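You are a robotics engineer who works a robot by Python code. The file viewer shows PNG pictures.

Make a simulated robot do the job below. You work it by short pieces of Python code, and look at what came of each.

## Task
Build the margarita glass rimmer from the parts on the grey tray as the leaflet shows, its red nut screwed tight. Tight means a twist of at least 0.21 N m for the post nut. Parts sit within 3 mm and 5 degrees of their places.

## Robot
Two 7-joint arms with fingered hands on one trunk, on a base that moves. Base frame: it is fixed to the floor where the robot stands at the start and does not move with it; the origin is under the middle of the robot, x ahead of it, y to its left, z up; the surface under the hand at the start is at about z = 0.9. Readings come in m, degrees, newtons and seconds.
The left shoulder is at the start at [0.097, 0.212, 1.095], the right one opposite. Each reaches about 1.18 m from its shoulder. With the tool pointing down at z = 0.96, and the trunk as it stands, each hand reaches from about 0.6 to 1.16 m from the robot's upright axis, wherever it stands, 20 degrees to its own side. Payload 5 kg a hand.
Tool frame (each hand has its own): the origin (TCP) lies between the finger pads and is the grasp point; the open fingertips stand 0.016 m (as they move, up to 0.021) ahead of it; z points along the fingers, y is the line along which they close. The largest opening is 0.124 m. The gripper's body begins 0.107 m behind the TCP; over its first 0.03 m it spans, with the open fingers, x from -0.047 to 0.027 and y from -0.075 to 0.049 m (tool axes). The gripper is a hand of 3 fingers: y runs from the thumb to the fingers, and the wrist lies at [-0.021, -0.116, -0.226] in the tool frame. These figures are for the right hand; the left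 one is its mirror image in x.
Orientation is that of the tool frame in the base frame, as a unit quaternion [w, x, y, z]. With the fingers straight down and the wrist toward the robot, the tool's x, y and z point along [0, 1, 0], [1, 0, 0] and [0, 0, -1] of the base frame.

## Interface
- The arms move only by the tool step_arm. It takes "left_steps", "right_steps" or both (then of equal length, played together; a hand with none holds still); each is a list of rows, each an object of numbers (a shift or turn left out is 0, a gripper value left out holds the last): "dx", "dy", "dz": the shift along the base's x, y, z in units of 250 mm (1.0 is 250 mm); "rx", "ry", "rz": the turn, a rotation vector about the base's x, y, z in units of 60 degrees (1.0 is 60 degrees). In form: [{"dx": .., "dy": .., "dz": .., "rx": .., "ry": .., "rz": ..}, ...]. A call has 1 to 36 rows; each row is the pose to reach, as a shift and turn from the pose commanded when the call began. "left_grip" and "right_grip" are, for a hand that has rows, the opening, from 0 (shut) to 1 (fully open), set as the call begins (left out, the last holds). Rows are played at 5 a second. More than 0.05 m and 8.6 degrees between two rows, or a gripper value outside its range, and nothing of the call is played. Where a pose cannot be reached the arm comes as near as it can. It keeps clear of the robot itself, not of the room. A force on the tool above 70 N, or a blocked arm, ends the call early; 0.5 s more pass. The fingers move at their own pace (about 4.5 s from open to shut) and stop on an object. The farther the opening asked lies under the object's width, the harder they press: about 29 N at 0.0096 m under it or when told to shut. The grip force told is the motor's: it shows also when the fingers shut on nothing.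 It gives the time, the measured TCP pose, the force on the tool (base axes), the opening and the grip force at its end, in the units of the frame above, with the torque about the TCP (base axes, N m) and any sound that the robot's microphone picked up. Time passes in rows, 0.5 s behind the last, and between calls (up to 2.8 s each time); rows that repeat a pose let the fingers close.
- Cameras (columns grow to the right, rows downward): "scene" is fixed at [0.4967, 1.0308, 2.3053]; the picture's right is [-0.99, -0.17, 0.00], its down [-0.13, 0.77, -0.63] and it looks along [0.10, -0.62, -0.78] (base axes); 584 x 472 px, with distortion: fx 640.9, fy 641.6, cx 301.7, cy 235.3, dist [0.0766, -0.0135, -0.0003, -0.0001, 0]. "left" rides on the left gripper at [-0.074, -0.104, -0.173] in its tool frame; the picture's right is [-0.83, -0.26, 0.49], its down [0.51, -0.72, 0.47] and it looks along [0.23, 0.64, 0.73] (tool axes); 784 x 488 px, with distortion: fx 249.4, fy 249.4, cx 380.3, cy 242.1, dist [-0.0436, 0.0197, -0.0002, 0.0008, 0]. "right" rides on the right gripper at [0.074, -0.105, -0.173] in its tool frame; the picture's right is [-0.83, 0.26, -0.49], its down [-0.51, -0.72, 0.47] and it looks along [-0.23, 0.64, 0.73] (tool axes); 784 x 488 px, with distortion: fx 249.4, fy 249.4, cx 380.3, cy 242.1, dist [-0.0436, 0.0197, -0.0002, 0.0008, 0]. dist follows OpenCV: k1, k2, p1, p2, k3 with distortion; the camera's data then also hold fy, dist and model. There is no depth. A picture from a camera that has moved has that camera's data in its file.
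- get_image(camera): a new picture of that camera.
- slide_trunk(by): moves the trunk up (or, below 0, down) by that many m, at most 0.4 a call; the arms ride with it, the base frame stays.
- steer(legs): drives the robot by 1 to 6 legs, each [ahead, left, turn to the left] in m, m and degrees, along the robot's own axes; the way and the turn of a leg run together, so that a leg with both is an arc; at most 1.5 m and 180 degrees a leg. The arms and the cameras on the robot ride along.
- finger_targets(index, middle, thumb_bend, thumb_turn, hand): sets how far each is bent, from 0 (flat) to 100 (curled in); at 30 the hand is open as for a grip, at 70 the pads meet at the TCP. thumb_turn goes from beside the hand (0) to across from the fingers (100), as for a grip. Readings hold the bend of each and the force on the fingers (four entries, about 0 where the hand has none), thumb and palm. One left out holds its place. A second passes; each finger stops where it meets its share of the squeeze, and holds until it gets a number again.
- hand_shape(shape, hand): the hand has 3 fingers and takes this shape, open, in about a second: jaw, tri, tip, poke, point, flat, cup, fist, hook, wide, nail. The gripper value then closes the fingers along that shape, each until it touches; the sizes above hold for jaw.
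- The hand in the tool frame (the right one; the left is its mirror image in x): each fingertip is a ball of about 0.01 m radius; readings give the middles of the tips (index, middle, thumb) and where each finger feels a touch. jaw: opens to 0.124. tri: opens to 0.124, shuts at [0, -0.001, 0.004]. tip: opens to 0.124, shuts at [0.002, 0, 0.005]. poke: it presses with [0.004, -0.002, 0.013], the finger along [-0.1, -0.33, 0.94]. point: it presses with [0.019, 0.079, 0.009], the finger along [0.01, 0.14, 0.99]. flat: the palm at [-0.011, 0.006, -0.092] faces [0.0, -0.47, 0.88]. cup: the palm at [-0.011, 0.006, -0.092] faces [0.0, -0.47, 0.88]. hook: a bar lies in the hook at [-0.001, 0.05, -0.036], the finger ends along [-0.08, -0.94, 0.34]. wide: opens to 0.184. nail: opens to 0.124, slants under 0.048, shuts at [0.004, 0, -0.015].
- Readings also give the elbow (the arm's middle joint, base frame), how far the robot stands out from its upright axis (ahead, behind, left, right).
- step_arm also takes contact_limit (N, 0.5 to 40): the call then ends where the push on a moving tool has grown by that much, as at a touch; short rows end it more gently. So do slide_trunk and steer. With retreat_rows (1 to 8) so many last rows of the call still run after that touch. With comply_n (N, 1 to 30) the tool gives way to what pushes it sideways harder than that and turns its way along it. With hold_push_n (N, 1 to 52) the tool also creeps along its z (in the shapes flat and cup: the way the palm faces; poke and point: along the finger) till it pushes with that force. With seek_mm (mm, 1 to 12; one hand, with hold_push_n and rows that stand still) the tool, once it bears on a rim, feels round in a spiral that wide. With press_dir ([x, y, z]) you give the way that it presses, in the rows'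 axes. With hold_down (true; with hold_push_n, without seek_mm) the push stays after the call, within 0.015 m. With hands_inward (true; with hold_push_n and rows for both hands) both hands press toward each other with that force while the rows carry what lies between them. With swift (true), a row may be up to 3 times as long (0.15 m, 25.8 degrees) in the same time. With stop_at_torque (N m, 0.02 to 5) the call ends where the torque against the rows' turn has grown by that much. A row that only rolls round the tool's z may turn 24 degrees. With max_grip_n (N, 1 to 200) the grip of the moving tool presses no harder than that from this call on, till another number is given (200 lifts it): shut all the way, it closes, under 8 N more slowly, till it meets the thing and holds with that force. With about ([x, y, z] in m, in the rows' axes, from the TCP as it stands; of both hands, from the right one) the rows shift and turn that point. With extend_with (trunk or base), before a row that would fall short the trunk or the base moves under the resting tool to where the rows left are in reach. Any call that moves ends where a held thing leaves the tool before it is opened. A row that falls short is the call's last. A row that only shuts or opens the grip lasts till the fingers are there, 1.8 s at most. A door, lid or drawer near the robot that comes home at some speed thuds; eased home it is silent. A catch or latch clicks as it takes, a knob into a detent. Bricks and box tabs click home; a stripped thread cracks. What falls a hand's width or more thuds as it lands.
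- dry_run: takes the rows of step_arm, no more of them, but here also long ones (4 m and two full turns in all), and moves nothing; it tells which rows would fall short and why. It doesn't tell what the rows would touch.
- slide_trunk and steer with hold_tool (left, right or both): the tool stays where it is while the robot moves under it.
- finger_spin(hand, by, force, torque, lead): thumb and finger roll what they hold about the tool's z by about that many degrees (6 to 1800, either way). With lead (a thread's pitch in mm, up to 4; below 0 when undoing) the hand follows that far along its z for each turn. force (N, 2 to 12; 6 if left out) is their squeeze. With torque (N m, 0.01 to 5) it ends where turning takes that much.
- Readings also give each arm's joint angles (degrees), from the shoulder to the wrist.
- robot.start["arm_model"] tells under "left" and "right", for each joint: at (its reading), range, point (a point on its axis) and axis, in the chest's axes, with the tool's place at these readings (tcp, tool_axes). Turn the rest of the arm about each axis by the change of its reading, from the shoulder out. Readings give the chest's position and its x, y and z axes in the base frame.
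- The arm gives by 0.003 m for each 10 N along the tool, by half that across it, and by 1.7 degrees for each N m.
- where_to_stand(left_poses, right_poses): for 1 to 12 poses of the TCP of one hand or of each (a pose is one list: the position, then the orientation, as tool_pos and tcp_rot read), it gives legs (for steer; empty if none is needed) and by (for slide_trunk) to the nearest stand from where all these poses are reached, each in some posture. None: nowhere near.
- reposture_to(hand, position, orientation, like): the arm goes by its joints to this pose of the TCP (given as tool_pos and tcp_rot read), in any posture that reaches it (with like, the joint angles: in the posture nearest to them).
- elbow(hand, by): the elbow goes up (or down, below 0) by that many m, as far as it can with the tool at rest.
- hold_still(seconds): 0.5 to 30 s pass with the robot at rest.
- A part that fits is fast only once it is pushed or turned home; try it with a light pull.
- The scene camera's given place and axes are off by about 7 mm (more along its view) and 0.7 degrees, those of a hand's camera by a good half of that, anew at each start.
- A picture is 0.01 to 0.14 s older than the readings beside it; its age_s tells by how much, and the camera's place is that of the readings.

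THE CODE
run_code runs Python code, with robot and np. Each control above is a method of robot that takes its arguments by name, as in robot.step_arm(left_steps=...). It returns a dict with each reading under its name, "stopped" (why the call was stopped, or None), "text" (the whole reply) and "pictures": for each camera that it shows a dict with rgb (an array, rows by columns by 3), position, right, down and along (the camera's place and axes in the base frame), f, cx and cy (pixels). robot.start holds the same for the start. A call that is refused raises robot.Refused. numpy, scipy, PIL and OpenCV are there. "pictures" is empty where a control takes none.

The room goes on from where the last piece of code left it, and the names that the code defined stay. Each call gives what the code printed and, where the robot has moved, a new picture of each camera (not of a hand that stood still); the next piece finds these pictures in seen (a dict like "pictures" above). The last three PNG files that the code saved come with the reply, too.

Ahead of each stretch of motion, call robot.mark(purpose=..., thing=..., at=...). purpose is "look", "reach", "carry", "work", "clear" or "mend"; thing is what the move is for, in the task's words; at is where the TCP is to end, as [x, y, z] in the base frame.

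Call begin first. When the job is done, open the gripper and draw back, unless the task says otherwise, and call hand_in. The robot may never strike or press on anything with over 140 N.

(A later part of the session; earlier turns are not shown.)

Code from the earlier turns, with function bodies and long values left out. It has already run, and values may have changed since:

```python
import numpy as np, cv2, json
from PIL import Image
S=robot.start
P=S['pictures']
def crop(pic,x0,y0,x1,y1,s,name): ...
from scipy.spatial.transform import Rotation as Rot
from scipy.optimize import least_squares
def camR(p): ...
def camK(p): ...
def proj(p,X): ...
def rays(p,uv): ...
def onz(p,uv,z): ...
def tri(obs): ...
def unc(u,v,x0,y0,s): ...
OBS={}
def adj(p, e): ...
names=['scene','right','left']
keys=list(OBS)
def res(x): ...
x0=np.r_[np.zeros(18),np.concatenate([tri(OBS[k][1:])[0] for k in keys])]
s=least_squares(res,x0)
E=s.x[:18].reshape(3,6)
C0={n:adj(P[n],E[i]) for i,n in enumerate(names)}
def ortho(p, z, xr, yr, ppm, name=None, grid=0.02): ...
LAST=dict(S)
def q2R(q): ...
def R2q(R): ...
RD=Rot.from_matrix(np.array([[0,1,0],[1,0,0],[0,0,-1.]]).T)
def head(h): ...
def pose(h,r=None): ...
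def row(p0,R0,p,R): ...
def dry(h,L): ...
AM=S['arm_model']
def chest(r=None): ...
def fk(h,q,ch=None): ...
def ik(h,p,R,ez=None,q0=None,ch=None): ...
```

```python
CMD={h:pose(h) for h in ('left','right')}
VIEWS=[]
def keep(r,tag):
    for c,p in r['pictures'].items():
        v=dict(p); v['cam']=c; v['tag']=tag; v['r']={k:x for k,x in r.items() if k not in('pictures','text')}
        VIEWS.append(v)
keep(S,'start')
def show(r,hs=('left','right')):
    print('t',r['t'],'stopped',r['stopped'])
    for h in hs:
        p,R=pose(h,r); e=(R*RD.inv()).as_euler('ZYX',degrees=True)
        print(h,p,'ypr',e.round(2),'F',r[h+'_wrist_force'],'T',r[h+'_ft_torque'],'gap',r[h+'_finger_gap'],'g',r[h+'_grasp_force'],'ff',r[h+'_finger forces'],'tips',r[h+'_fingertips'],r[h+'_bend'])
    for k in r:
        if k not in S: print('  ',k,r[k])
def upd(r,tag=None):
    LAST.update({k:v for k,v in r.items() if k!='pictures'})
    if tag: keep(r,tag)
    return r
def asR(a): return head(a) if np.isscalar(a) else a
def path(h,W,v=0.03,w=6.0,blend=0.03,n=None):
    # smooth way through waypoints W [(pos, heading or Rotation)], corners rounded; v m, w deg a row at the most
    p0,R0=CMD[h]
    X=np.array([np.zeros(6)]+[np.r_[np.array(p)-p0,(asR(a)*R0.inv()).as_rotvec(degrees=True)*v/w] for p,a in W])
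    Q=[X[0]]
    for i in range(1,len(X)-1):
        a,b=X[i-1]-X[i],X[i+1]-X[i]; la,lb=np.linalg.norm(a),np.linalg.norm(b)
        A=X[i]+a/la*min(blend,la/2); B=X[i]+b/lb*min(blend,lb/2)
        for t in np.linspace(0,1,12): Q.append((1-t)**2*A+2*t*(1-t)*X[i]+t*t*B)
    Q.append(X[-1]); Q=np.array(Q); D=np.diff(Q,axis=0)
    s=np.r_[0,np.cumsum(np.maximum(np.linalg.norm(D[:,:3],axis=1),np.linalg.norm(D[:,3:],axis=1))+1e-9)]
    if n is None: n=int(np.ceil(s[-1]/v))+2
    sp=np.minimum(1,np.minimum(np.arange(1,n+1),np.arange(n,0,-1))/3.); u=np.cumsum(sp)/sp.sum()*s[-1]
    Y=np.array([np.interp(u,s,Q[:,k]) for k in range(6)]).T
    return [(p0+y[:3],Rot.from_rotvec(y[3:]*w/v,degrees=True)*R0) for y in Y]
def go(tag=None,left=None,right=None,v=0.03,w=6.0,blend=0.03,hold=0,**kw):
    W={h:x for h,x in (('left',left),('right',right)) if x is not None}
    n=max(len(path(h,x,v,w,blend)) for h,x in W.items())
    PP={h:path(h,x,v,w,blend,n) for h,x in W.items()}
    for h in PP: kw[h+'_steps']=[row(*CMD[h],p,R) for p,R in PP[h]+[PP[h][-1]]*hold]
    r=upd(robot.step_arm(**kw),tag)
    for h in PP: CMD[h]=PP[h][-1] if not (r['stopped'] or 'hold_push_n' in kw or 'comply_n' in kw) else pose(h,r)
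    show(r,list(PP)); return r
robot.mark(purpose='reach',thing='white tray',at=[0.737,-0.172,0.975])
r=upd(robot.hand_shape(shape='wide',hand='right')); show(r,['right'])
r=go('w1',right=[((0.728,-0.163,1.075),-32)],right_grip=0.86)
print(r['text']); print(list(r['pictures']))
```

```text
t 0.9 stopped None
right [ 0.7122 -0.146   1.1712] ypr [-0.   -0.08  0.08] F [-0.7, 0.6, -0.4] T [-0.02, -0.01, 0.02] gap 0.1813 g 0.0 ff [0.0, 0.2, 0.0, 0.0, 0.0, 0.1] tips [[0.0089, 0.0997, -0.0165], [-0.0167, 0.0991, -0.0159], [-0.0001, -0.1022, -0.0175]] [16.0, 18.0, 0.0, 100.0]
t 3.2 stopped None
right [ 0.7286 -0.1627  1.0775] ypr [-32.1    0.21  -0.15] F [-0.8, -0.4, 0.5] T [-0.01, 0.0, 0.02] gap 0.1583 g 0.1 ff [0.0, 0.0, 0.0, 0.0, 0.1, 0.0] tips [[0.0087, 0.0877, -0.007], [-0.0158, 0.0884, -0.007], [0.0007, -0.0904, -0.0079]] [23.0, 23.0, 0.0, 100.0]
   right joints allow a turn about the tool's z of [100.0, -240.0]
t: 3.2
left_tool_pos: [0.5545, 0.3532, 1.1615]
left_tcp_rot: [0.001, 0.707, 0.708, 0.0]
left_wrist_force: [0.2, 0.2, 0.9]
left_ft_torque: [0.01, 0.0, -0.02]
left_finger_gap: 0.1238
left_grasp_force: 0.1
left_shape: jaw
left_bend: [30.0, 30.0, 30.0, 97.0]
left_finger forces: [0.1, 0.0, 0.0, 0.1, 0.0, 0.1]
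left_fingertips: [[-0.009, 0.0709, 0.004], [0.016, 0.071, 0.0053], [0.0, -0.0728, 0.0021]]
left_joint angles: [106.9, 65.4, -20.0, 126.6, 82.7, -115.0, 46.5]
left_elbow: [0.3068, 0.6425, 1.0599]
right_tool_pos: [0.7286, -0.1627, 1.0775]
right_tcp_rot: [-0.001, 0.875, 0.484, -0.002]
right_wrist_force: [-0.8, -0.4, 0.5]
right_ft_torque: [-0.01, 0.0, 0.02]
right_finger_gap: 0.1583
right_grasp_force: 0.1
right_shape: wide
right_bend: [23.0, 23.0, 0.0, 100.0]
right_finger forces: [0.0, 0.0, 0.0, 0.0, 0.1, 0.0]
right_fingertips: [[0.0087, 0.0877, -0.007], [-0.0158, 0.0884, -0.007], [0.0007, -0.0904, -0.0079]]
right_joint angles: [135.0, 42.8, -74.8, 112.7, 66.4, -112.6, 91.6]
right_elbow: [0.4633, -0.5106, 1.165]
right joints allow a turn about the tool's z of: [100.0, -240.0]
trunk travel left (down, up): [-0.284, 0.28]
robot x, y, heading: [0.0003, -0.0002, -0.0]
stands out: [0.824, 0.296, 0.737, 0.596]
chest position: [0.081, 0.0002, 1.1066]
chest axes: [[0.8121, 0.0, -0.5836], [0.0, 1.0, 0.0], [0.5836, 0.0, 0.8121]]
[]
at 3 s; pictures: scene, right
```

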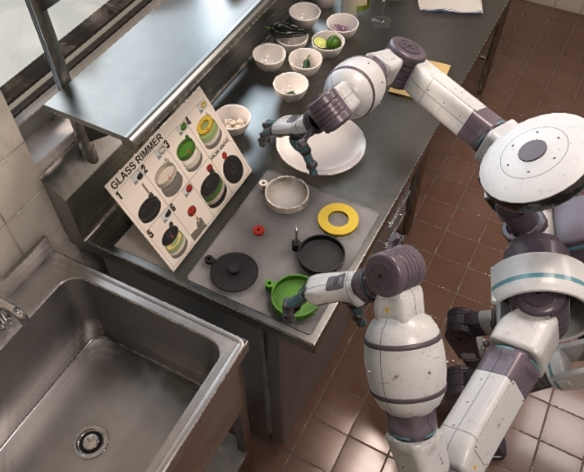

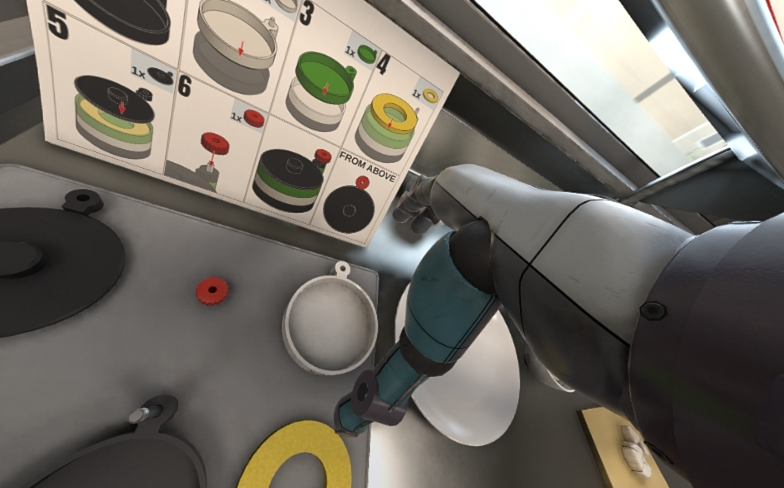

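```python
def snap(cam,tag,n=3):
    ims=[]
    for i in range(n):
        r=robot.get_image(camera=cam); ims.append(r['pictures'][cam]['rgb'].astype(float))
    LAST.update({k:v for k,v in r.items() if k!='pictures'})
    v=dict(r['pictures'][cam]); v['rgb']=np.mean(ims,0).round().astype(np.uint8); v['cam']=cam; v['tag']=tag; v['r']={k:x for k,x in LAST.items() if k not in('pictures','text','arm_model')}
    VIEWS.append(v); return v,r
v,r=snap('right','w1'); print(r['text'][:600]); print(r.keys()); print(v['position'],seen['right']['position'],v['along'],seen['right']['along'])
crop(v,30,0,470,250,3,'a.png')
```

```text
taken
dict_keys(['stopped', 'text', 'taken', 'pictures'])
[ 0.679  -0.0452  1.2485] [ 0.679  -0.0452  1.2485] [ 0.4165 -0.5365 -0.734 ] [ 0.4165 -0.5365 -0.734 ]
at 3 s; pictures: a.png
```

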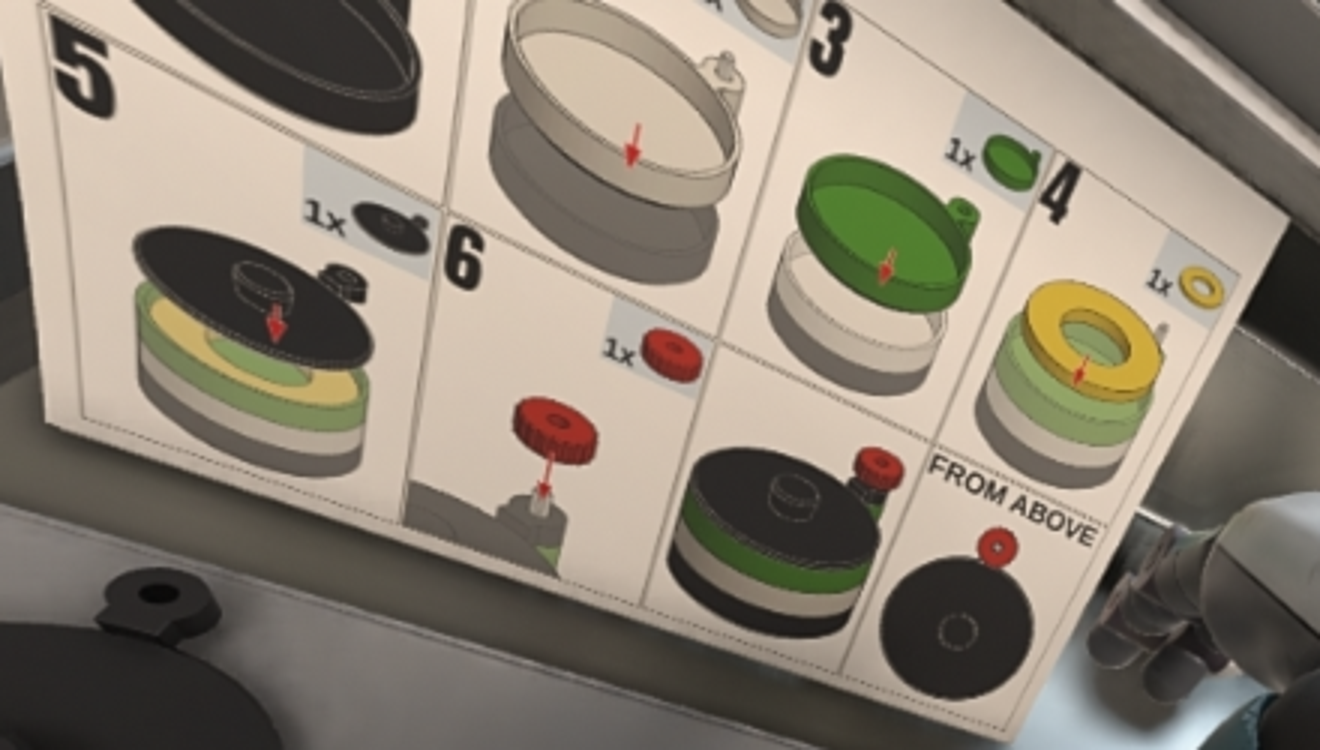

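```python
HE={}
for h in ('left','right'):
    p,R=pose(h,S); HE[h]=(R.inv().apply(P[h]['position']-p), camR(P[h])@R.as_matrix()); print(HE[h])
def toolof(v):
    t,M=HE[v['cam']]; R=Rot.from_matrix(camR(v).T@M); return v['position']-R.apply(t),R
def ypr(R): return (R*RD.inv()).as_euler('ZYX',degrees=True).round(2)
p,R=toolof(v); print(p,ypr(R))
print(onz(adj(v,E[1]),[(343,268),(330,325)],0.933))
r=go('w2',right=[((0.737,-0.171,0.985),-54)],hold=1)
v,_=snap('right','w2'); p,R=toolof(v); print(p,ypr(R))
```

```text
(array([-0.0728, -0.1051, -0.174 ]), array([[-0.8294, -0.2621,  0.4933],
       [ 0.5079, -0.7215,  0.4706],
       [ 0.2326,  0.6409,  0.7315]]))
(array([ 0.0735, -0.1038, -0.1744]), array([[-0.83  ,  0.2607, -0.493 ],
       [-0.5066, -0.7223,  0.4709],
       [-0.2333,  0.6406,  0.7316]]))
[ 0.7273 -0.1623  1.0737] [-32.05   0.22  -0.02]
[[ 0.8118 -0.1973  0.933 ]
 [ 0.7321 -0.1652  0.933 ]]
t 5.2 stopped None
right [ 0.7383 -0.1714  0.9871] ypr [-53.78  -0.04  -0.25] F [-0.5, 0.4, -0.1] T [-0.02, 0.01, 0.02] gap 0.1583 g 0.1 ff [0.1, 0.0, 0.1, 0.0, 0.1, 0.1] tips [[0.0087, 0.0877, -0.007], [-0.0158, 0.0884, -0.007], [0.0007, -0.0904, -0.0079]] [23.0, 23.0, 0.0, 100.0]
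   right joints allow a turn about the tool's z of [80.0, -270.0]
[ 0.7378 -0.1709  0.9851] [-53.69  -0.04  -0.24]
at 5 s; pictures: scene, right
```

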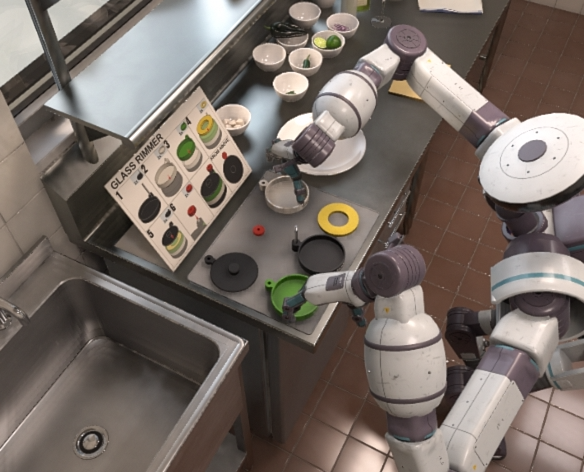

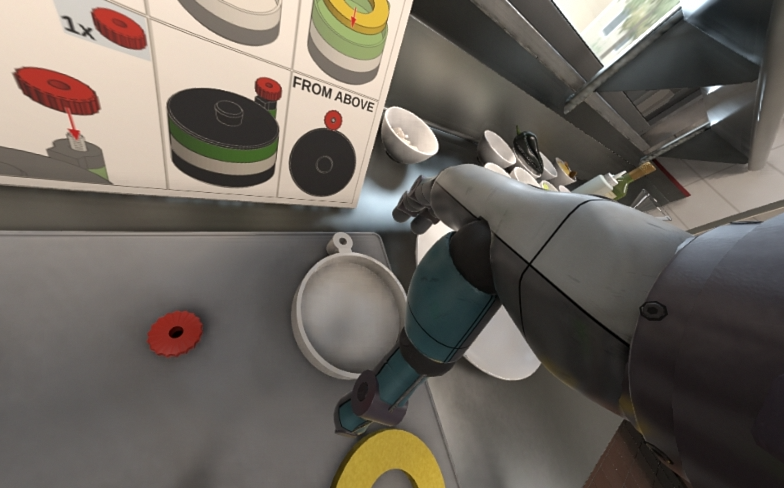

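```python
def V(cam,tag): return [v for v in VIEWS if v['cam']==cam and v['tag']==tag][-1]
PAR={'e_scene':E[0].copy(),'e_right':E[1].copy(),'e_left':E[2].copy()}
def cam(v,par=None):
    par=par or PAR
    return adj(v,par['e_'+v['cam']]+par.get('n_'+v['cam']+v['tag'],0))
sc,r0,l0,w1,w2=V('scene','start'),V('right','start'),V('left','start'),V('right','w1'),V('right','w2')
TL=tri([(cam(sc),unc(47,555,95,75,5)),(cam(r0),unc(381,38,235,20,4))])
TR=tri([(cam(sc),unc(524,57,95,75,5)),(cam(w1),unc(1290,217,30,0,3))])
BL=tri([(cam(sc),unc(395,985,95,75,5)),(cam(r0),unc(35,568,235,20,4)),(cam(l0),unc(222,557,400,0,4)),(cam(w1),unc(47,422,30,0,3))])
BR=tri([(cam(sc),unc(785,478,95,75,5)),(cam(r0),unc(598,1118,235,20,4)),(cam(l0),unc(1150,155,400,0,4)),(cam(w1),unc(1015,738,30,0,3))])
for x in (TL,TR,BL,BR): print(x)
LO=TL[0]; LU=(BR[0]-BL[0]); LW=np.linalg.norm(LU); LU/=LW; LV=(BL[0]+BR[0]-TL[0]-TR[0])/2; LH=np.linalg.norm(LV); LV-=LU*(LU@LV); LV/=np.linalg.norm(LV); LO=BL[0]-LV*LH
LP=1500
def leaf3(xy): xy=np.atleast_2d(xy); return LO+xy[:,:1]/LP*LU+xy[:,1:2]/LP*LV
def rect(v):
    X,Y=np.meshgrid(np.arange(int(LW*LP)),np.arange(int(LH*LP))); c=cam(v); W=leaf3(np.c_[X.ravel(),Y.ravel()])
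    uv=proj(c,W).astype(np.float32); uv[(W-c['position'])@c['along']<0.03]=-100
    return cv2.remap(v['rgb'],uv[:,0].reshape(X.shape),uv[:,1].reshape(X.shape),cv2.INTER_CUBIC)
ims=[rect(v) for v in (r0,l0,w1,w2)]
Image.fromarray(np.vstack([np.hstack(ims[:2]),np.hstack(ims[2:])])).save('a.png')
```

```text
(array([1.1262, 0.0914, 1.1697]), [array([-0. , -0.1]), array([-0.1,  0.1])])
(array([ 0.9996, -0.304 ,  1.1676]), [array([ 0. , -0.1]), array([-0.2,  0. ])])
(array([0.9865, 0.1353, 0.9082]), [array([-0.2, -0.1]), array([-0.4,  0.1]), array([0.5, 0.2]), array([-0.4, -1.1])])
(array([ 0.8636, -0.2646,  0.9043]), [array([-0.4, -0.4]), array([0.5, 0.2]), array([-0.4, -0.7]), array([-1.2,  1.7])])
at 5 s; pictures: a.png
```

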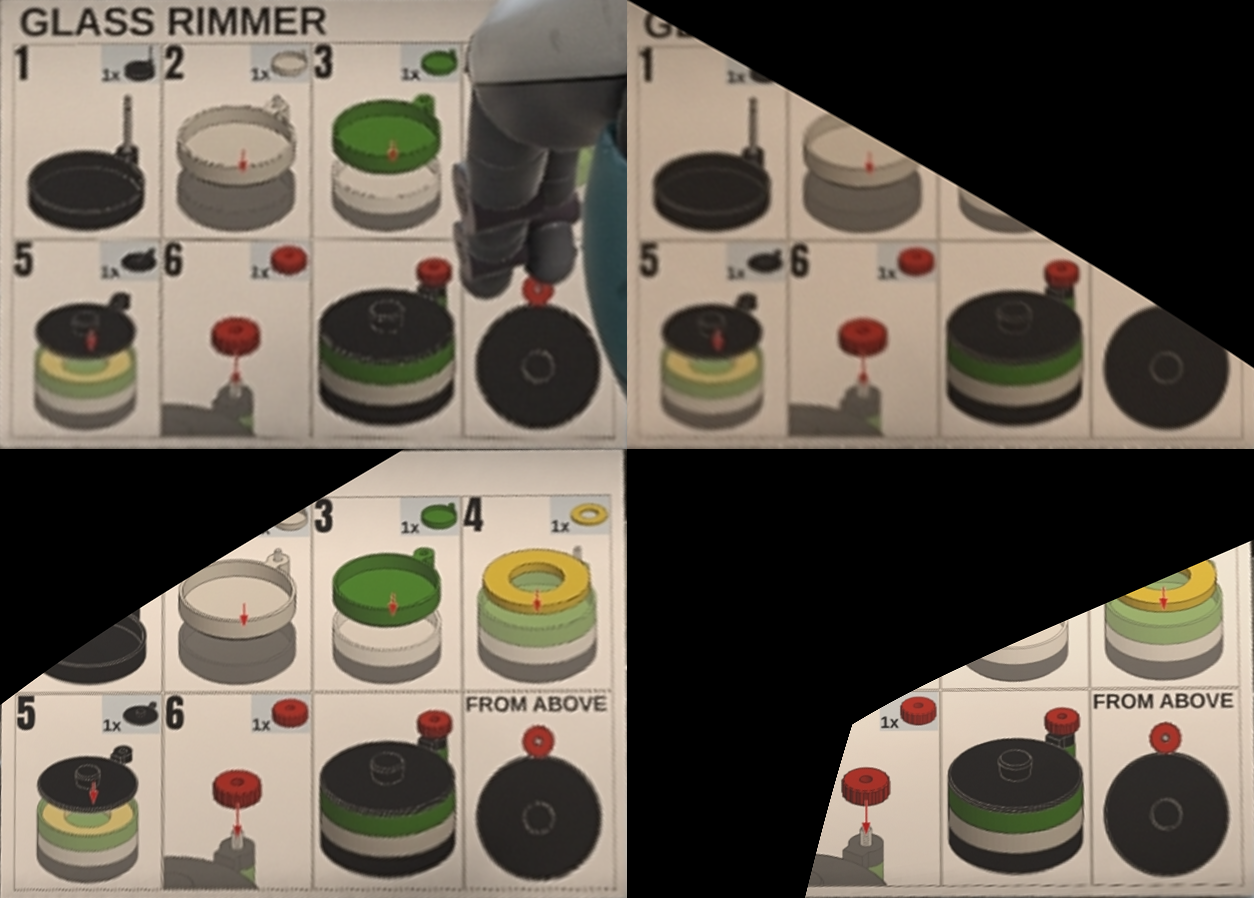

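```python
from scipy.ndimage import map_coordinates, gaussian_filter
from scipy.sparse import lil_matrix
def gray(im,s=1.5): return gaussian_filter(im.astype(np.float32).mean(2),s)
HP=24
FEAT=[]
for ref,im in ((w1,ims[2]),(r0,ims[0])):
    valid=cv2.erode((im.sum(2)>0).astype(np.uint8),np.ones((2*HP+9,)*2),borderValue=0)
    if ref is r0:
        valid[:,420:]=0; valid[v1>0]=0
    else: v1=valid.copy()
    g=gray(im); c=cv2.goodFeaturesToTrack(g,45,0.03,32,mask=valid,blockSize=21).reshape(-1,2).astype(int)
    for x,y in c: FEAT.append(((x,y),g[y-HP:y+HP+1,x-HP:x+HP+1].copy()))
print(len(FEAT))
def leafobs(v,SR=10,thr=0.95):
    im=rect(v); g=np.pad(gray(im),SR,mode='edge'); ok=im.sum(2)>0; out=[]
    for j,((x,y),T) in enumerate(FEAT):
        if not ok[max(0,y-HP-3):y+HP+4,max(0,x-HP-3):x+HP+4].all(): continue
        m=cv2.matchTemplate(g[y-HP:y+HP+1+2*SR,x-HP:x+HP+1+2*SR],T,cv2.TM_CCOEFF_NORMED)
        iy,ix=np.unravel_index(m.argmax(),m.shape)
        if m[iy,ix]<thr or min(ix,iy)<1 or max(ix,iy)>2*SR-1: continue
        a=m[iy-1:iy+2,ix-1:ix+2].astype(float); gr=np.array([a[1,2]-a[1,0],a[2,1]-a[0,1]])/2
        xy=(a[2,2]+a[0,0]-a[0,2]-a[2,0])/4; H=np.array([[a[1,2]+a[1,0]-2*a[1,1],xy],[xy,a[2,1]+a[0,1]-2*a[1,1]]])
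        d=-np.linalg.solve(H,gr)
        if abs(d).max()>1.2: continue
        out.append((j,proj(cam(v),leaf3([x+ix-SR+d[0],y+iy-SR+d[1]]))[0]))
    return out
LN=np.cross(LU,LV)
PAR['plane']=np.zeros(3); PAR['fxy']=np.zeros(2*len(FEAT))
FX=np.array([f[0] for f in FEAT],float)
def featX(par):
    xy=FX+par['fxy'].reshape(-1,2)*LP; X=leaf3(xy); a=par['plane']
    return X+np.outer(a[0]+a[1]*(xy[:,0]/LP-LW/2)+a[2]*(xy[:,1]/LP-LH/2),LN)
TERMS={}   # name -> (list of parameter names, fn(par)->residuals)
def vk(v): return v['cam']+v['tag']
def cdeps(v):
    n='n_'+vk(v)
    if v['cam']=='scene': return ['e_scene']
    if n not in PAR:
        PAR[n]=np.zeros(6); TERMS['pr_'+n]=([n],lambda par,n=n:par[n]/np.array([.0002]*3+[.0008]*3))
    return ['e_'+v['cam'],n]
def addleaf(v):
    o=leafobs(v); print(vk(v),len(o),'leaf points')
    if not o: return
    J=[a for a,b in o]; U=np.array([b for a,b in o])
    TERMS['leaf_'+vk(v)]=(cdeps(v)+['plane','fxy'],lambda par:((proj(cam(v,par),featX(par)[J])-U)/0.2).ravel())
for n,sg in (('scene',[.005,.005,.008,.008,.008,.008]),('right',[.0025,.0025,.004,.0045,.0045,.0045]),('left',[.0025,.0025,.004,.0045,.0045,.0045])):
    TERMS['pr_'+n]=(['e_'+n],lambda par,n=n,sg=sg:par['e_'+n]/np.array(sg))
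TERMS['pr_fxy']=(['fxy'],lambda par:par['fxy']/0.01)
def solve(free=None,iters=6,verbose=True):
    T={k:t for k,t in TERMS.items() if free is None or set(t[0])&set(free)}
    names=[n for n in PAR if any(n in t[0] for t in T.values()) and (free is None or n in free)]
    off={}; o=0
    for n in names: PAR[n]=np.array(PAR[n],float); off[n]=o; o+=len(PAR[n])
    for it in range(iters):
        H=np.eye(o)*1e-2; g=np.zeros(o)
        for k,(deps,f) in T.items():
            r=f(PAR); w=1/np.sqrt(1+(r/2)**2) if not k.startswith('pr_') else np.ones(len(r)); cols=[]; J=[]
            for n in dict.fromkeys(deps):
                if n not in off: continue
                for i in range(len(PAR[n])):
                    PAR[n][i]+=1e-6; J.append((f(PAR)-r)/1e-6*w); PAR[n][i]-=1e-6; cols.append(off[n]+i)
            J=np.array(J); H[np.ix_(cols,cols)]+=J@J.T; g[cols]+=J@(r*w)
        d=-np.linalg.solve(H,g)
        for n in names: PAR[n]+=d[off[n]:off[n]+len(PAR[n])]
        if abs(d).max()<1e-5: break
    sd=np.sqrt(np.diag(np.linalg.inv(H)))
    global SD; SD={n:sd[off[n]:off[n]+len(PAR[n])] for n in names}
    if verbose:
        print({k:round(float(np.sqrt(np.mean(f(PAR)**2))),1) for k,(d_,f) in T.items()})
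for v in (sc,r0,l0,w1,w2): addleaf(v)
def addpt(name,v,uv,sg=0.4):
    TERMS['pt_%s_%s'%(name,vk(v))]=(cdeps(v)+[name],lambda par:(proj(cam(v,par),par[name])[0]-np.array(uv))/sg)
for k,X in zip(keys,s.x[18:].reshape(-1,3)):
    PAR['p_'+k]=X.copy()
    for v,(p_,uv) in zip((sc,r0,l0),OBS[k]): addpt('p_'+k,v,uv)
solve()
for n in PAR:
    if n!='fxy': print(n,PAR[n],SD[n])
crop(w1,270,250,390,385,8,'a.png'); crop(w2,280,220,420,390,7,'b.png'); crop(w1,110,380,200,460,10,'c.png')
```

```text
58
scenestart 50 leaf points
rightstart 44 leaf points
leftstart 28 leaf points
rightw1 45 leaf points
rightw2 15 leaf points
{'pr_scene': 1.2, 'pr_right': 0.9, 'pr_left': 0.7, 'pr_fxy': 0.2, 'leaf_scenestart': 0.3, 'pr_n_rightstart': 0.8, 'leaf_rightstart': 0.5, 'pr_n_leftstart': 0.1, 'leaf_leftstart': 0.3, 'pr_n_rightw1': 1.6, 'leaf_rightw1': 0.2, 'pr_n_rightw2': 0.9, 'leaf_rightw2': 0.2, 'pt_p_nut_scenestart': 0.1, 'pt_p_nut_rightstart': 0.0, 'pt_p_nut_leftstart': 0.1, 'pt_p_green_scenestart': 0.3, 'pt_p_green_rightstart': 0.2, 'pt_p_green_leftstart': 0.2, 'pt_p_white_scenestart': 0.5, 'pt_p_white_rightstart': 0.4, 'pt_p_white_leftstart': 0.1, 'pt_p_lid_scenestart': 0.3, 'pt_p_lid_rightstart': 0.3, 'pt_p_lid_leftstart': 0.3, 'pt_p_post_scenestart': 1.2, 'pt_p_post_rightstart': 0.1, 'pt_p_post_leftstart': 0.3, 'pt_p_knob_scenestart': 0.1, 'pt_p_knob_rightstart': 0.1, 'pt_p_knob_leftstart': 0.2}
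e_scene [-0.0009  0.002  -0.0183 -0.0128  0.0054 -0.0042] [0.0039 0.0035 0.0039 0.0019 0.0022 0.0026]
e_right [ 0.003   0.0016 -0.0025 -0.0001 -0.0054  0.0038] [0.0011 0.001  0.0011 0.0018 0.0022 0.0023]
e_left [ 0.0028 -0.0007 -0.0009 -0.0051  0.0034 -0.0014] [0.0015 0.0016 0.0018 0.0027 0.0021 0.0023]
plane [ 0.0015 -0.0099 -0.0212] [0.0014 0.0024 0.0024]
n_rightstart [-0.0001  0.0001  0.0001 -0.001  -0.0003 -0.0009] [0.0002 0.0002 0.0002 0.0007 0.0007 0.0007]
n_leftstart [ 0.     -0.     -0.     -0.0002  0.0001 -0.    ] [0.0002 0.0002 0.0002 0.0008 0.0008 0.0008]
n_rightw1 [ 0.0002 -0.0004 -0.0002  0.0023  0.0008  0.0012] [0.0002 0.0002 0.0002 0.0006 0.0006 0.0006]
n_rightw2 [-0.0001  0.0003  0.     -0.0013 -0.0006 -0.0002] [0.0002 0.0002 0.0002 0.0007 0.0007 0.0007]
p_nut [ 0.7904 -0.0346  0.9211] [0.001  0.0008 0.0018]
p_green [0.7241 0.1438 0.9334] [0.0011 0.0009 0.0018]
p_white [ 0.8102 -0.1988  0.9317] [0.0011 0.0012 0.0019]
p_lid [0.9001 0.0876 0.9227] [0.0014 0.0009 0.0019]
p_post [ 0.6793 -0.0005  0.999 ] [0.0008 0.0007 0.0016]
p_knob [0.8254 0.1117 0.9322] [0.0012 0.0009 0.0018]
at 5 s; pictures: a.png, b.png, c.png
```

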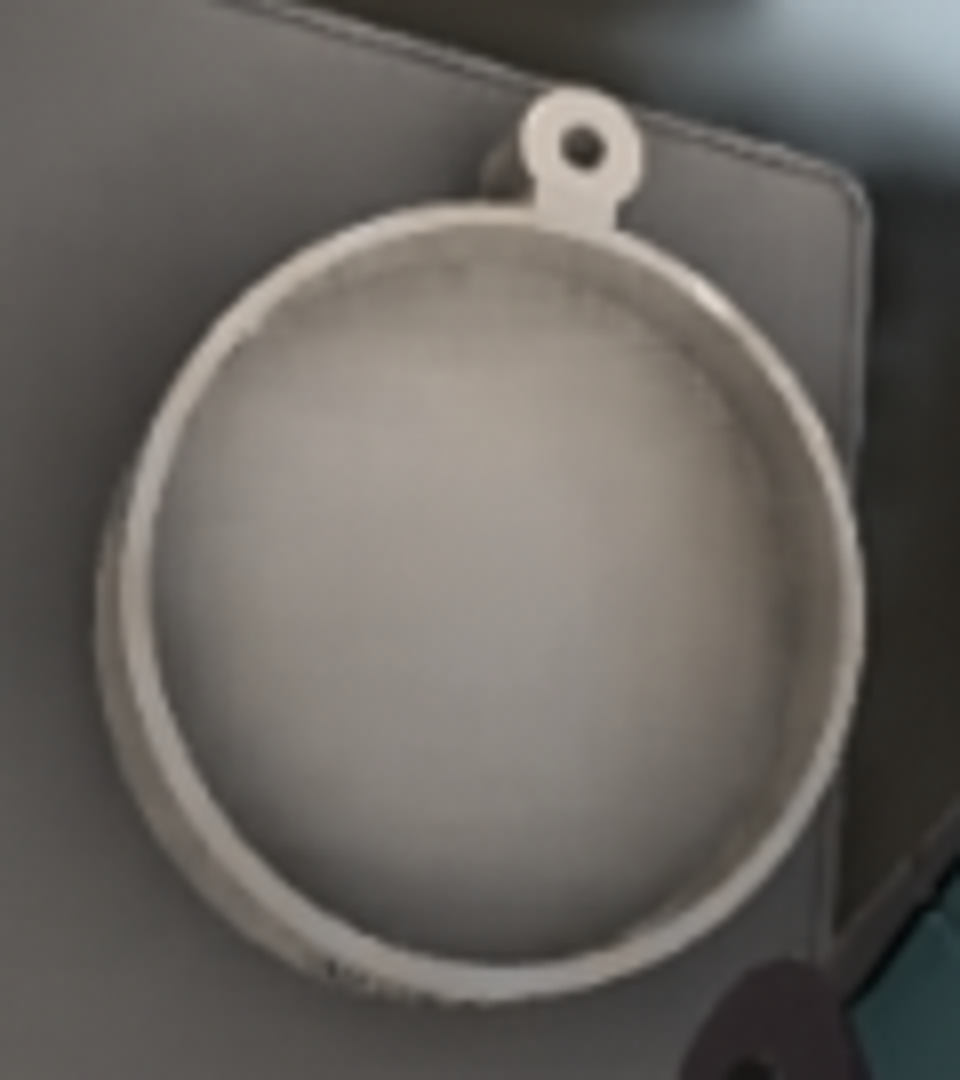

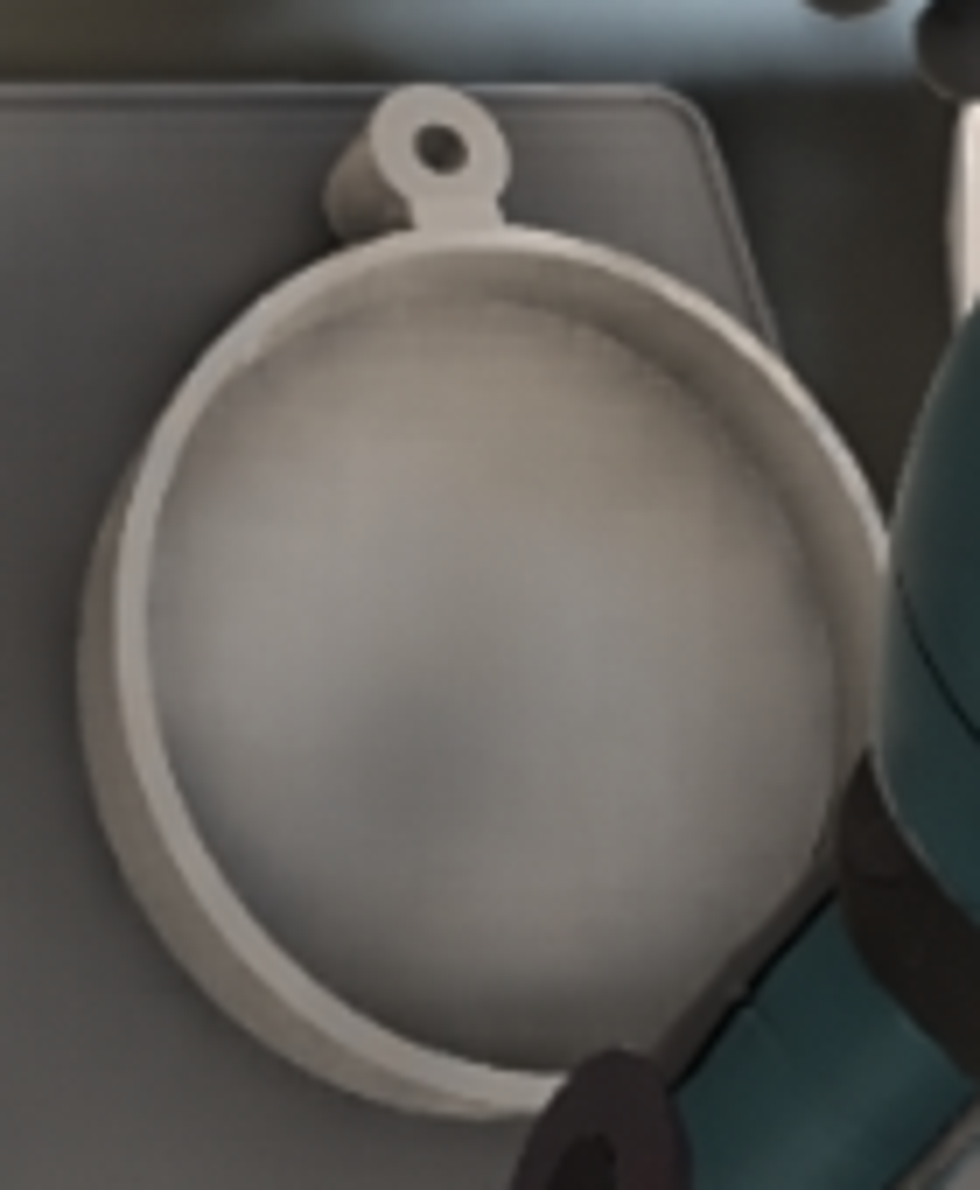

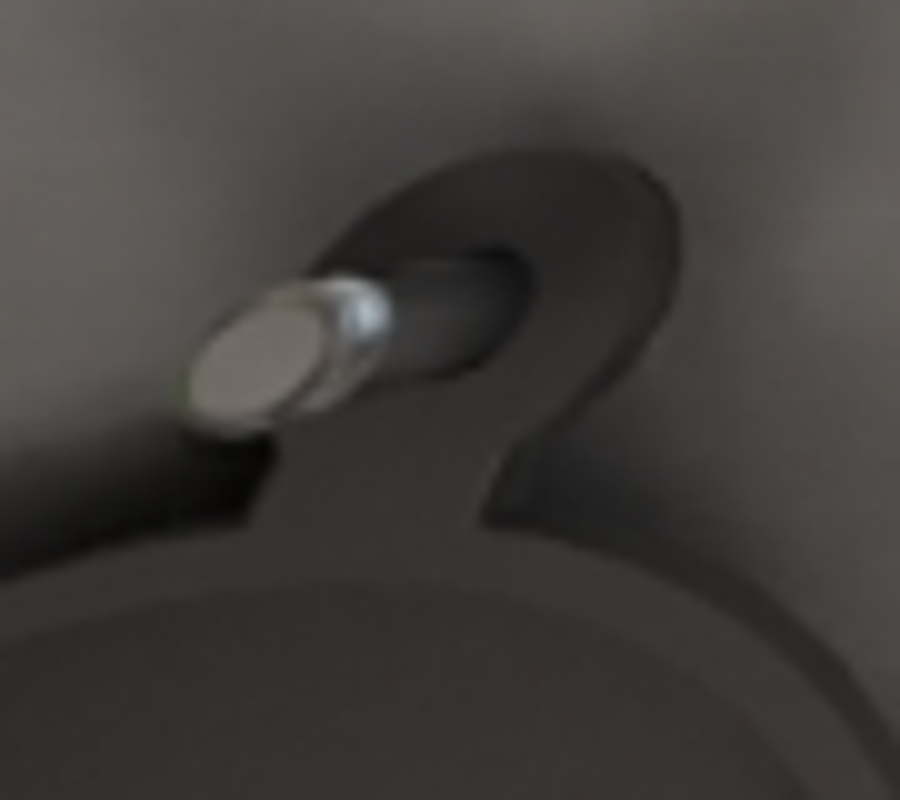

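```python
HM=np.zeros((488,784),np.uint8)
cv2.fillPoly(HM,[np.array([(784,215),(690,228),(600,190),(520,178),(470,160),(410,165),(385,212),(380,232),(400,248),(415,258),(403,300),(399,335),(378,364),(352,374),(332,405),(330,432),(345,440),(403,425),(425,380),(450,375),(498,310),(530,368),(625,420),(660,488),(784,488)],np.int32)],1)
MASK={'right':HM,'left':np.roll(HM[:,::-1],-22,1),'scene':np.zeros((472,584),np.uint8)}; MASK['left'][:,-30:]=0
def ring(c,r,th,R=None):
    d=np.c_[np.cos(th),np.sin(th),0*th]*r
    return np.array(c)+(d if R is None else R.apply(d))
DRAW={}
def addcurve(name,v,deps,fn,th,sr=2.2,minG=2.0,sg=0.35,pol=0,mask=True):
    # fn(par,th)->3D points
    if len(th)==0: return
    c=cam(v); U=proj(c,fn(PAR,th)); T=proj(c,fn(PAR,th+1e-4))-U; T/=np.linalg.norm(T,axis=1)[:,None]; N=np.c_[-T[:,1],T[:,0]]
    Hh,Ww=v['rgb'].shape[:2]; im=v.setdefault('sm',gaussian_filter(v['rgb'].astype(float),(.5,.5,0)))
    ok=(U[:,0]>3)&(U[:,0]<Ww-4)&(U[:,1]>3)&(U[:,1]<Hh-4)&((fn(PAR,th)-c['position'])@c['along']>0.03)
    M=v.get('mask',MASK[v['cam']])
    if mask: ok[ok]=M[U[ok,1].round().astype(int),U[ok,0].round().astype(int)]==0
    key=name+'_'+vk(v); TERMS.pop(key,None); DRAW.pop(key,None)
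    if ok.sum()<3: return
    th,U,N=th[ok],U[ok],N[ok]; ss=np.arange(-sr-.5,sr+.51,.1); Q=U[:,None]+ss[None,:,None]*N[:,None]
    I=np.stack([map_coordinates(im[...,k],[Q[...,1],Q[...,0]],order=3,mode='nearest') for k in range(3)],-1)
    D=I[:,10:]-I[:,:-10]; G=np.sqrt((D**2).mean(-1)); s2=ss[5:-5]
    if pol: G=G*(np.sign(D.mean(-1))==pol)
    pk=np.zeros_like(G,bool); pk[:,1:-1]=(G[:,1:-1]>G[:,2:])&(G[:,1:-1]>=G[:,:-2])
    sc_=G*pk*np.exp(-.5*(s2/(sr*.6))**2); i=sc_.argmax(1); ar=np.arange(len(i)); ok=(G[ar,i]>minG)&pk[ar,i]
    if ok.sum()<3: return
    Ue=(U+s2[i][:,None]*N)[ok]; N=N[ok]; th=th[ok]
    TERMS[key]=(cdeps(v)+deps,lambda par:((proj(cam(v,par),fn(par,th))-Ue)*N).sum(1)/sg); DRAW[key]=(vk(v),fn,th,Ue)
def draw(v,x0,y0,x1,y1,s,name,extra=(),gam=0.7):
    im=np.array(Image.fromarray(v['rgb']).crop((x0,y0,x1,y1)).resize((int((x1-x0)*s),int((y1-y0)*s)),Image.BICUBIC)); im=(255*(im/255.)**gam).astype(np.uint8)
    f=lambda u:(int(round((u[0]-x0+.5)*s-.5)),int(round((u[1]-y0+.5)*s-.5)))
    for k,(n,fn,th,Ue) in DRAW.items():
        if n!=vk(v): continue
        for u in Ue: cv2.circle(im,f(u),1,(255,0,255),-1)
        for u in proj(cam(v),fn(PAR,th)): cv2.circle(im,f(u),1,(0,255,255),-1)
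    for X in extra:
        for u in proj(cam(v),X): cv2.circle(im,f(u),1,(255,255,0),-1)
    Image.fromarray(im).save(name)
# part pose: hole x,y, top z, heading, tilt x, tilt y ; local frame: origin hole top, +x from centre to lug
def PR(a): return Rot.from_rotvec([a[4],a[5],0])*Rot.from_euler('z',a[3])
def loc(a,X): return a[:3]+PR(a).apply(X)
PAR['dim']=np.array([0.064,0.060,0.079,0.012,0.0045,0.023])
def flat(n,sg=1e-4): TERMS['pr_'+n]=([n],lambda par:par[n][4:]/sg)
h0=np.radians(-17.3)
PAR['white']=np.r_[PAR['p_white'],h0,0,0]; PAR['green']=np.r_[PAR['p_green'],h0,0,0]; PAR['base']=np.r_[0.6793,-0.0005,0.9325,h0,0,0]
def A(a,b,n): return np.radians(np.linspace(a,b,n))
def facing(v,c,r,th,a):
    X=loc(a,ring(c,r,th)); n=X-loc(a,np.array(c)); d=cam(v)['position']-X
    return th[(n*d).sum(1)/r/np.linalg.norm(d,axis=1)>0.2]
def addtray(n,v,sr=2.0,hole=True,bottom=True,lug=True,**kw):
    D=[n,'dim']
    addcurve(n+'O',v,D,lambda par,th:loc(par[n],ring((-par['dim'][2],0,0),par['dim'][0],th)),A(14,346,60),sr,**kw)
    addcurve(n+'I',v,D,lambda par,th:loc(par[n],ring((-par['dim'][2],0,0),par['dim'][1],th)),A(0,354,60),sr,**kw)
    if lug: addcurve(n+'L',v,D,lambda par,th:loc(par[n],ring((0,0,0),par['dim'][3],th)),A(-125,125,22),sr,**kw)
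    if hole: addcurve(n+'H',v,D,lambda par,th:loc(par[n],ring((0,0,0),par['dim'][4],th)),A(0,337.5,16),min(sr,1.5),**kw)
    d=PAR['dim']
    if bottom: addcurve(n+'B',v,D,lambda par,th:loc(par[n],ring((-par['dim'][2],0,-par['dim'][5]),par['dim'][0],th)),facing(v,(-d[2],0,-d[5]),d[0],A(30,330,50),PAR[n]),sr,**kw)
for n in ('white','green','base'): flat(n)
for k in list(TERMS):
    if k.startswith('pr_n_'): n=k[3:]; TERMS[k]=([n],lambda par,n=n:par[n]/np.array([.0003]*3+[.0015]*3))
def cdeps(v):
    n='n_'+vk(v)
    if v['cam']=='scene': return ['e_scene']
    if n not in PAR:
        PAR[n]=np.zeros(6); TERMS['pr_'+n]=([n],lambda par,n=n:par[n]/np.array([.0003]*3+[.0015]*3))
    return ['e_'+v['cam'],n]
addpt('p_post',w1,unc(258,362,110,380,10)); addpt('p_white',w1,unc(582,148,270,250,8),.2); addpt('p_white',w2,unc(441,148,280,220,7),.2)
solve(verbose=False); PAR['white'][:3]=PAR['p_white']; PAR['green'][:3]=PAR['p_green']; PAR['base'][:2]=PAR['p_post'][:2]
for sr in (2.0,1.3):
    for v in (r0,l0,w1,w2): addtray('white',v,sr)
    for v in (r0,l0): addtray('green',v,sr)
    for v in (r0,l0,w1): addtray('base',v,sr,hole=False)
    solve(verbose=sr<2)
for n in PAR:
    if n!='fxy': print(n,PAR[n],SD[n])
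draw(w1,0,250,400,488,3,'a.png'); draw(r0,0,200,380,460,3,'b.png'); draw(l0,470,30,784,290,4,'c.png')
```

```text
{'pr_scene': 1.3, 'pr_right': 0.6, 'pr_left': 0.9, 'pr_fxy': 0.2, 'leaf_scenestart': 0.3, 'pr_n_rightstart': 0.7, 'leaf_rightstart': 0.6, 'pr_n_leftstart': 0.3, 'leaf_leftstart': 0.2, 'pr_n_rightw1': 1.1, 'leaf_rightw1': 0.2, 'pr_n_rightw2': 0.6, 'leaf_rightw2': 0.2, 'pt_p_nut_scenestart': 0.0, 'pt_p_nut_rightstart': 0.1, 'pt_p_nut_leftstart': 0.1, 'pt_p_green_scenestart': 0.5, 'pt_p_green_rightstart': 0.5, 'pt_p_green_leftstart': 0.5, 'pt_p_white_scenestart': 0.5, 'pt_p_white_rightstart': 0.7, 'pt_p_white_leftstart': 0.3, 'pt_p_lid_scenestart': 0.3, 'pt_p_lid_rightstart': 0.2, 'pt_p_lid_leftstart': 0.3, 'pt_p_post_scenestart': 0.7, 'pt_p_post_rightstart': 1.8, 'pt_p_post_leftstart': 0.5, 'pt_p_knob_scenestart': 0.0, 'pt_p_knob_rightstart': 0.2, 'pt_p_knob_leftstart': 0.3, 'pr_white': 0.1, 'pr_green': 0.0, 'pr_base': 0.0, 'pt_p_post_rightw1': 0.6, 'pt_p_white_rightw1': 0.5, 'pt_p_white_rightw2': 0.5, 'whiteO_rightstart': 0.8, 'whiteI_rightstart': 0.7, 'whiteL_rightstart': 0.6, 'whiteH_rightstart': 0.4, 'whiteB_rightstart': 0.9, 'whiteO_leftstart': 0.5, 'whiteI_leftstart': 0.7, 'whiteL_leftstart': 0.5, 'whiteH_leftstart': 0.4, 'whiteB_leftstart': 0.3, 'whiteO_rightw1': 0.6, 'whiteI_rightw1': 0.5, 'whiteL_rightw1': 0.6, 'whiteH_rightw1': 0.3, 'whiteB_rightw1': 0.6, 'whiteO_rightw2': 0.3, 'whiteI_rightw2': 0.3, 'whiteL_rightw2': 0.5, 'whiteH_rightw2': 0.4, 'whiteB_rightw2': 0.2, 'greenO_rightstart': 0.4, 'greenI_rightstart': 0.4, 'greenL_rightstart': 0.3, 'greenH_rightstart': 0.4, 'greenB_rightstart': 0.4, 'greenO_leftstart': 0.4, 'greenI_leftstart': 0.4, 'greenL_leftstart': 0.7, 'greenH_leftstart': 0.4, 'greenB_leftstart': 1.3, 'baseO_rightstart': 1.3, 'baseI_rightstart':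 0.4, 'baseL_rightstart': 0.9, 'baseO_leftstart': 0.6, 'baseI_leftstart': 0.4, 'baseL_leftstart': 0.6, 'baseB_leftstart': 0.7, 'baseO_rightw1': 0.9, 'baseI_rightw1': 0.4, 'baseL_rightw1': 1.0}
e_scene [-0.002   0.0049 -0.0208 -0.0109  0.0058 -0.0062] [0.0037 0.003  0.0036 0.0016 0.0021 0.0023]
e_right [ 0.0025  0.0005 -0.0022 -0.0014 -0.0027  0.0018] [0.0009 0.0008 0.0011 0.0016 0.0015 0.002 ]
e_left [ 0.0032 -0.0011 -0.0008 -0.0065  0.0041 -0.0034] [0.0013 0.0011 0.0015 0.0019 0.0018 0.0021]
plane [ 0.0034 -0.0101 -0.021 ] [0.0012 0.0022 0.0021]
n_rightstart [-0.0001  0.0001  0.0003 -0.0015 -0.0004 -0.0011] [0.0003 0.0003 0.0003 0.001  0.001  0.0009]
n_leftstart [ 0.     -0.     -0.     -0.0007  0.0005 -0.0004] [0.0003 0.0003 0.0003 0.0014 0.0014 0.0014]
n_rightw1 [ 0.0003 -0.0004 -0.0003  0.0025  0.0011  0.0009] [0.0002 0.0002 0.0002 0.001  0.0009 0.0009]
n_rightw2 [-0.0001  0.0003 -0.     -0.0012 -0.001   0.0003] [0.0003 0.0003 0.0003 0.0011 0.0011 0.001 ]
p_nut [ 0.7912 -0.0354  0.9205] [0.001  0.0008 0.0018]
p_green [0.7248 0.143  0.9323] [0.001  0.001  0.0016]
p_white [ 0.8113 -0.1997  0.9318] [0.0008 0.0009 0.0017]
p_lid [0.9011 0.0869 0.9213] [0.0013 0.001  0.0017]
p_post [ 0.6792 -0.0006  0.9997] [0.0007 0.0007 0.0015]
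p_knob [0.8262 0.1111 0.931 ] [0.0011 0.0009 0.0017]
dim [0.0642 0.0602 0.0783 0.0121 0.0044 0.0219] [0.0001 0.0001 0.0002 0.     0.0001 0.0001]
white [ 0.8112 -0.1995  0.9321 -0.3028  0.     -0.    ] [0.0007 0.0006 0.0014 0.0025 0.0001 0.0001]
green [ 0.7246  0.1428  0.9319 -0.3041  0.     -0.    ] [0.001  0.0009 0.0014 0.0025 0.0001 0.0001]
base [ 0.6793 -0.0008  0.9318 -0.3054  0.      0.    ] [0.0007 0.0007 0.0014 0.0024 0.0001 0.0001]
at 5 s; pictures: a.png, b.png, c.png
```

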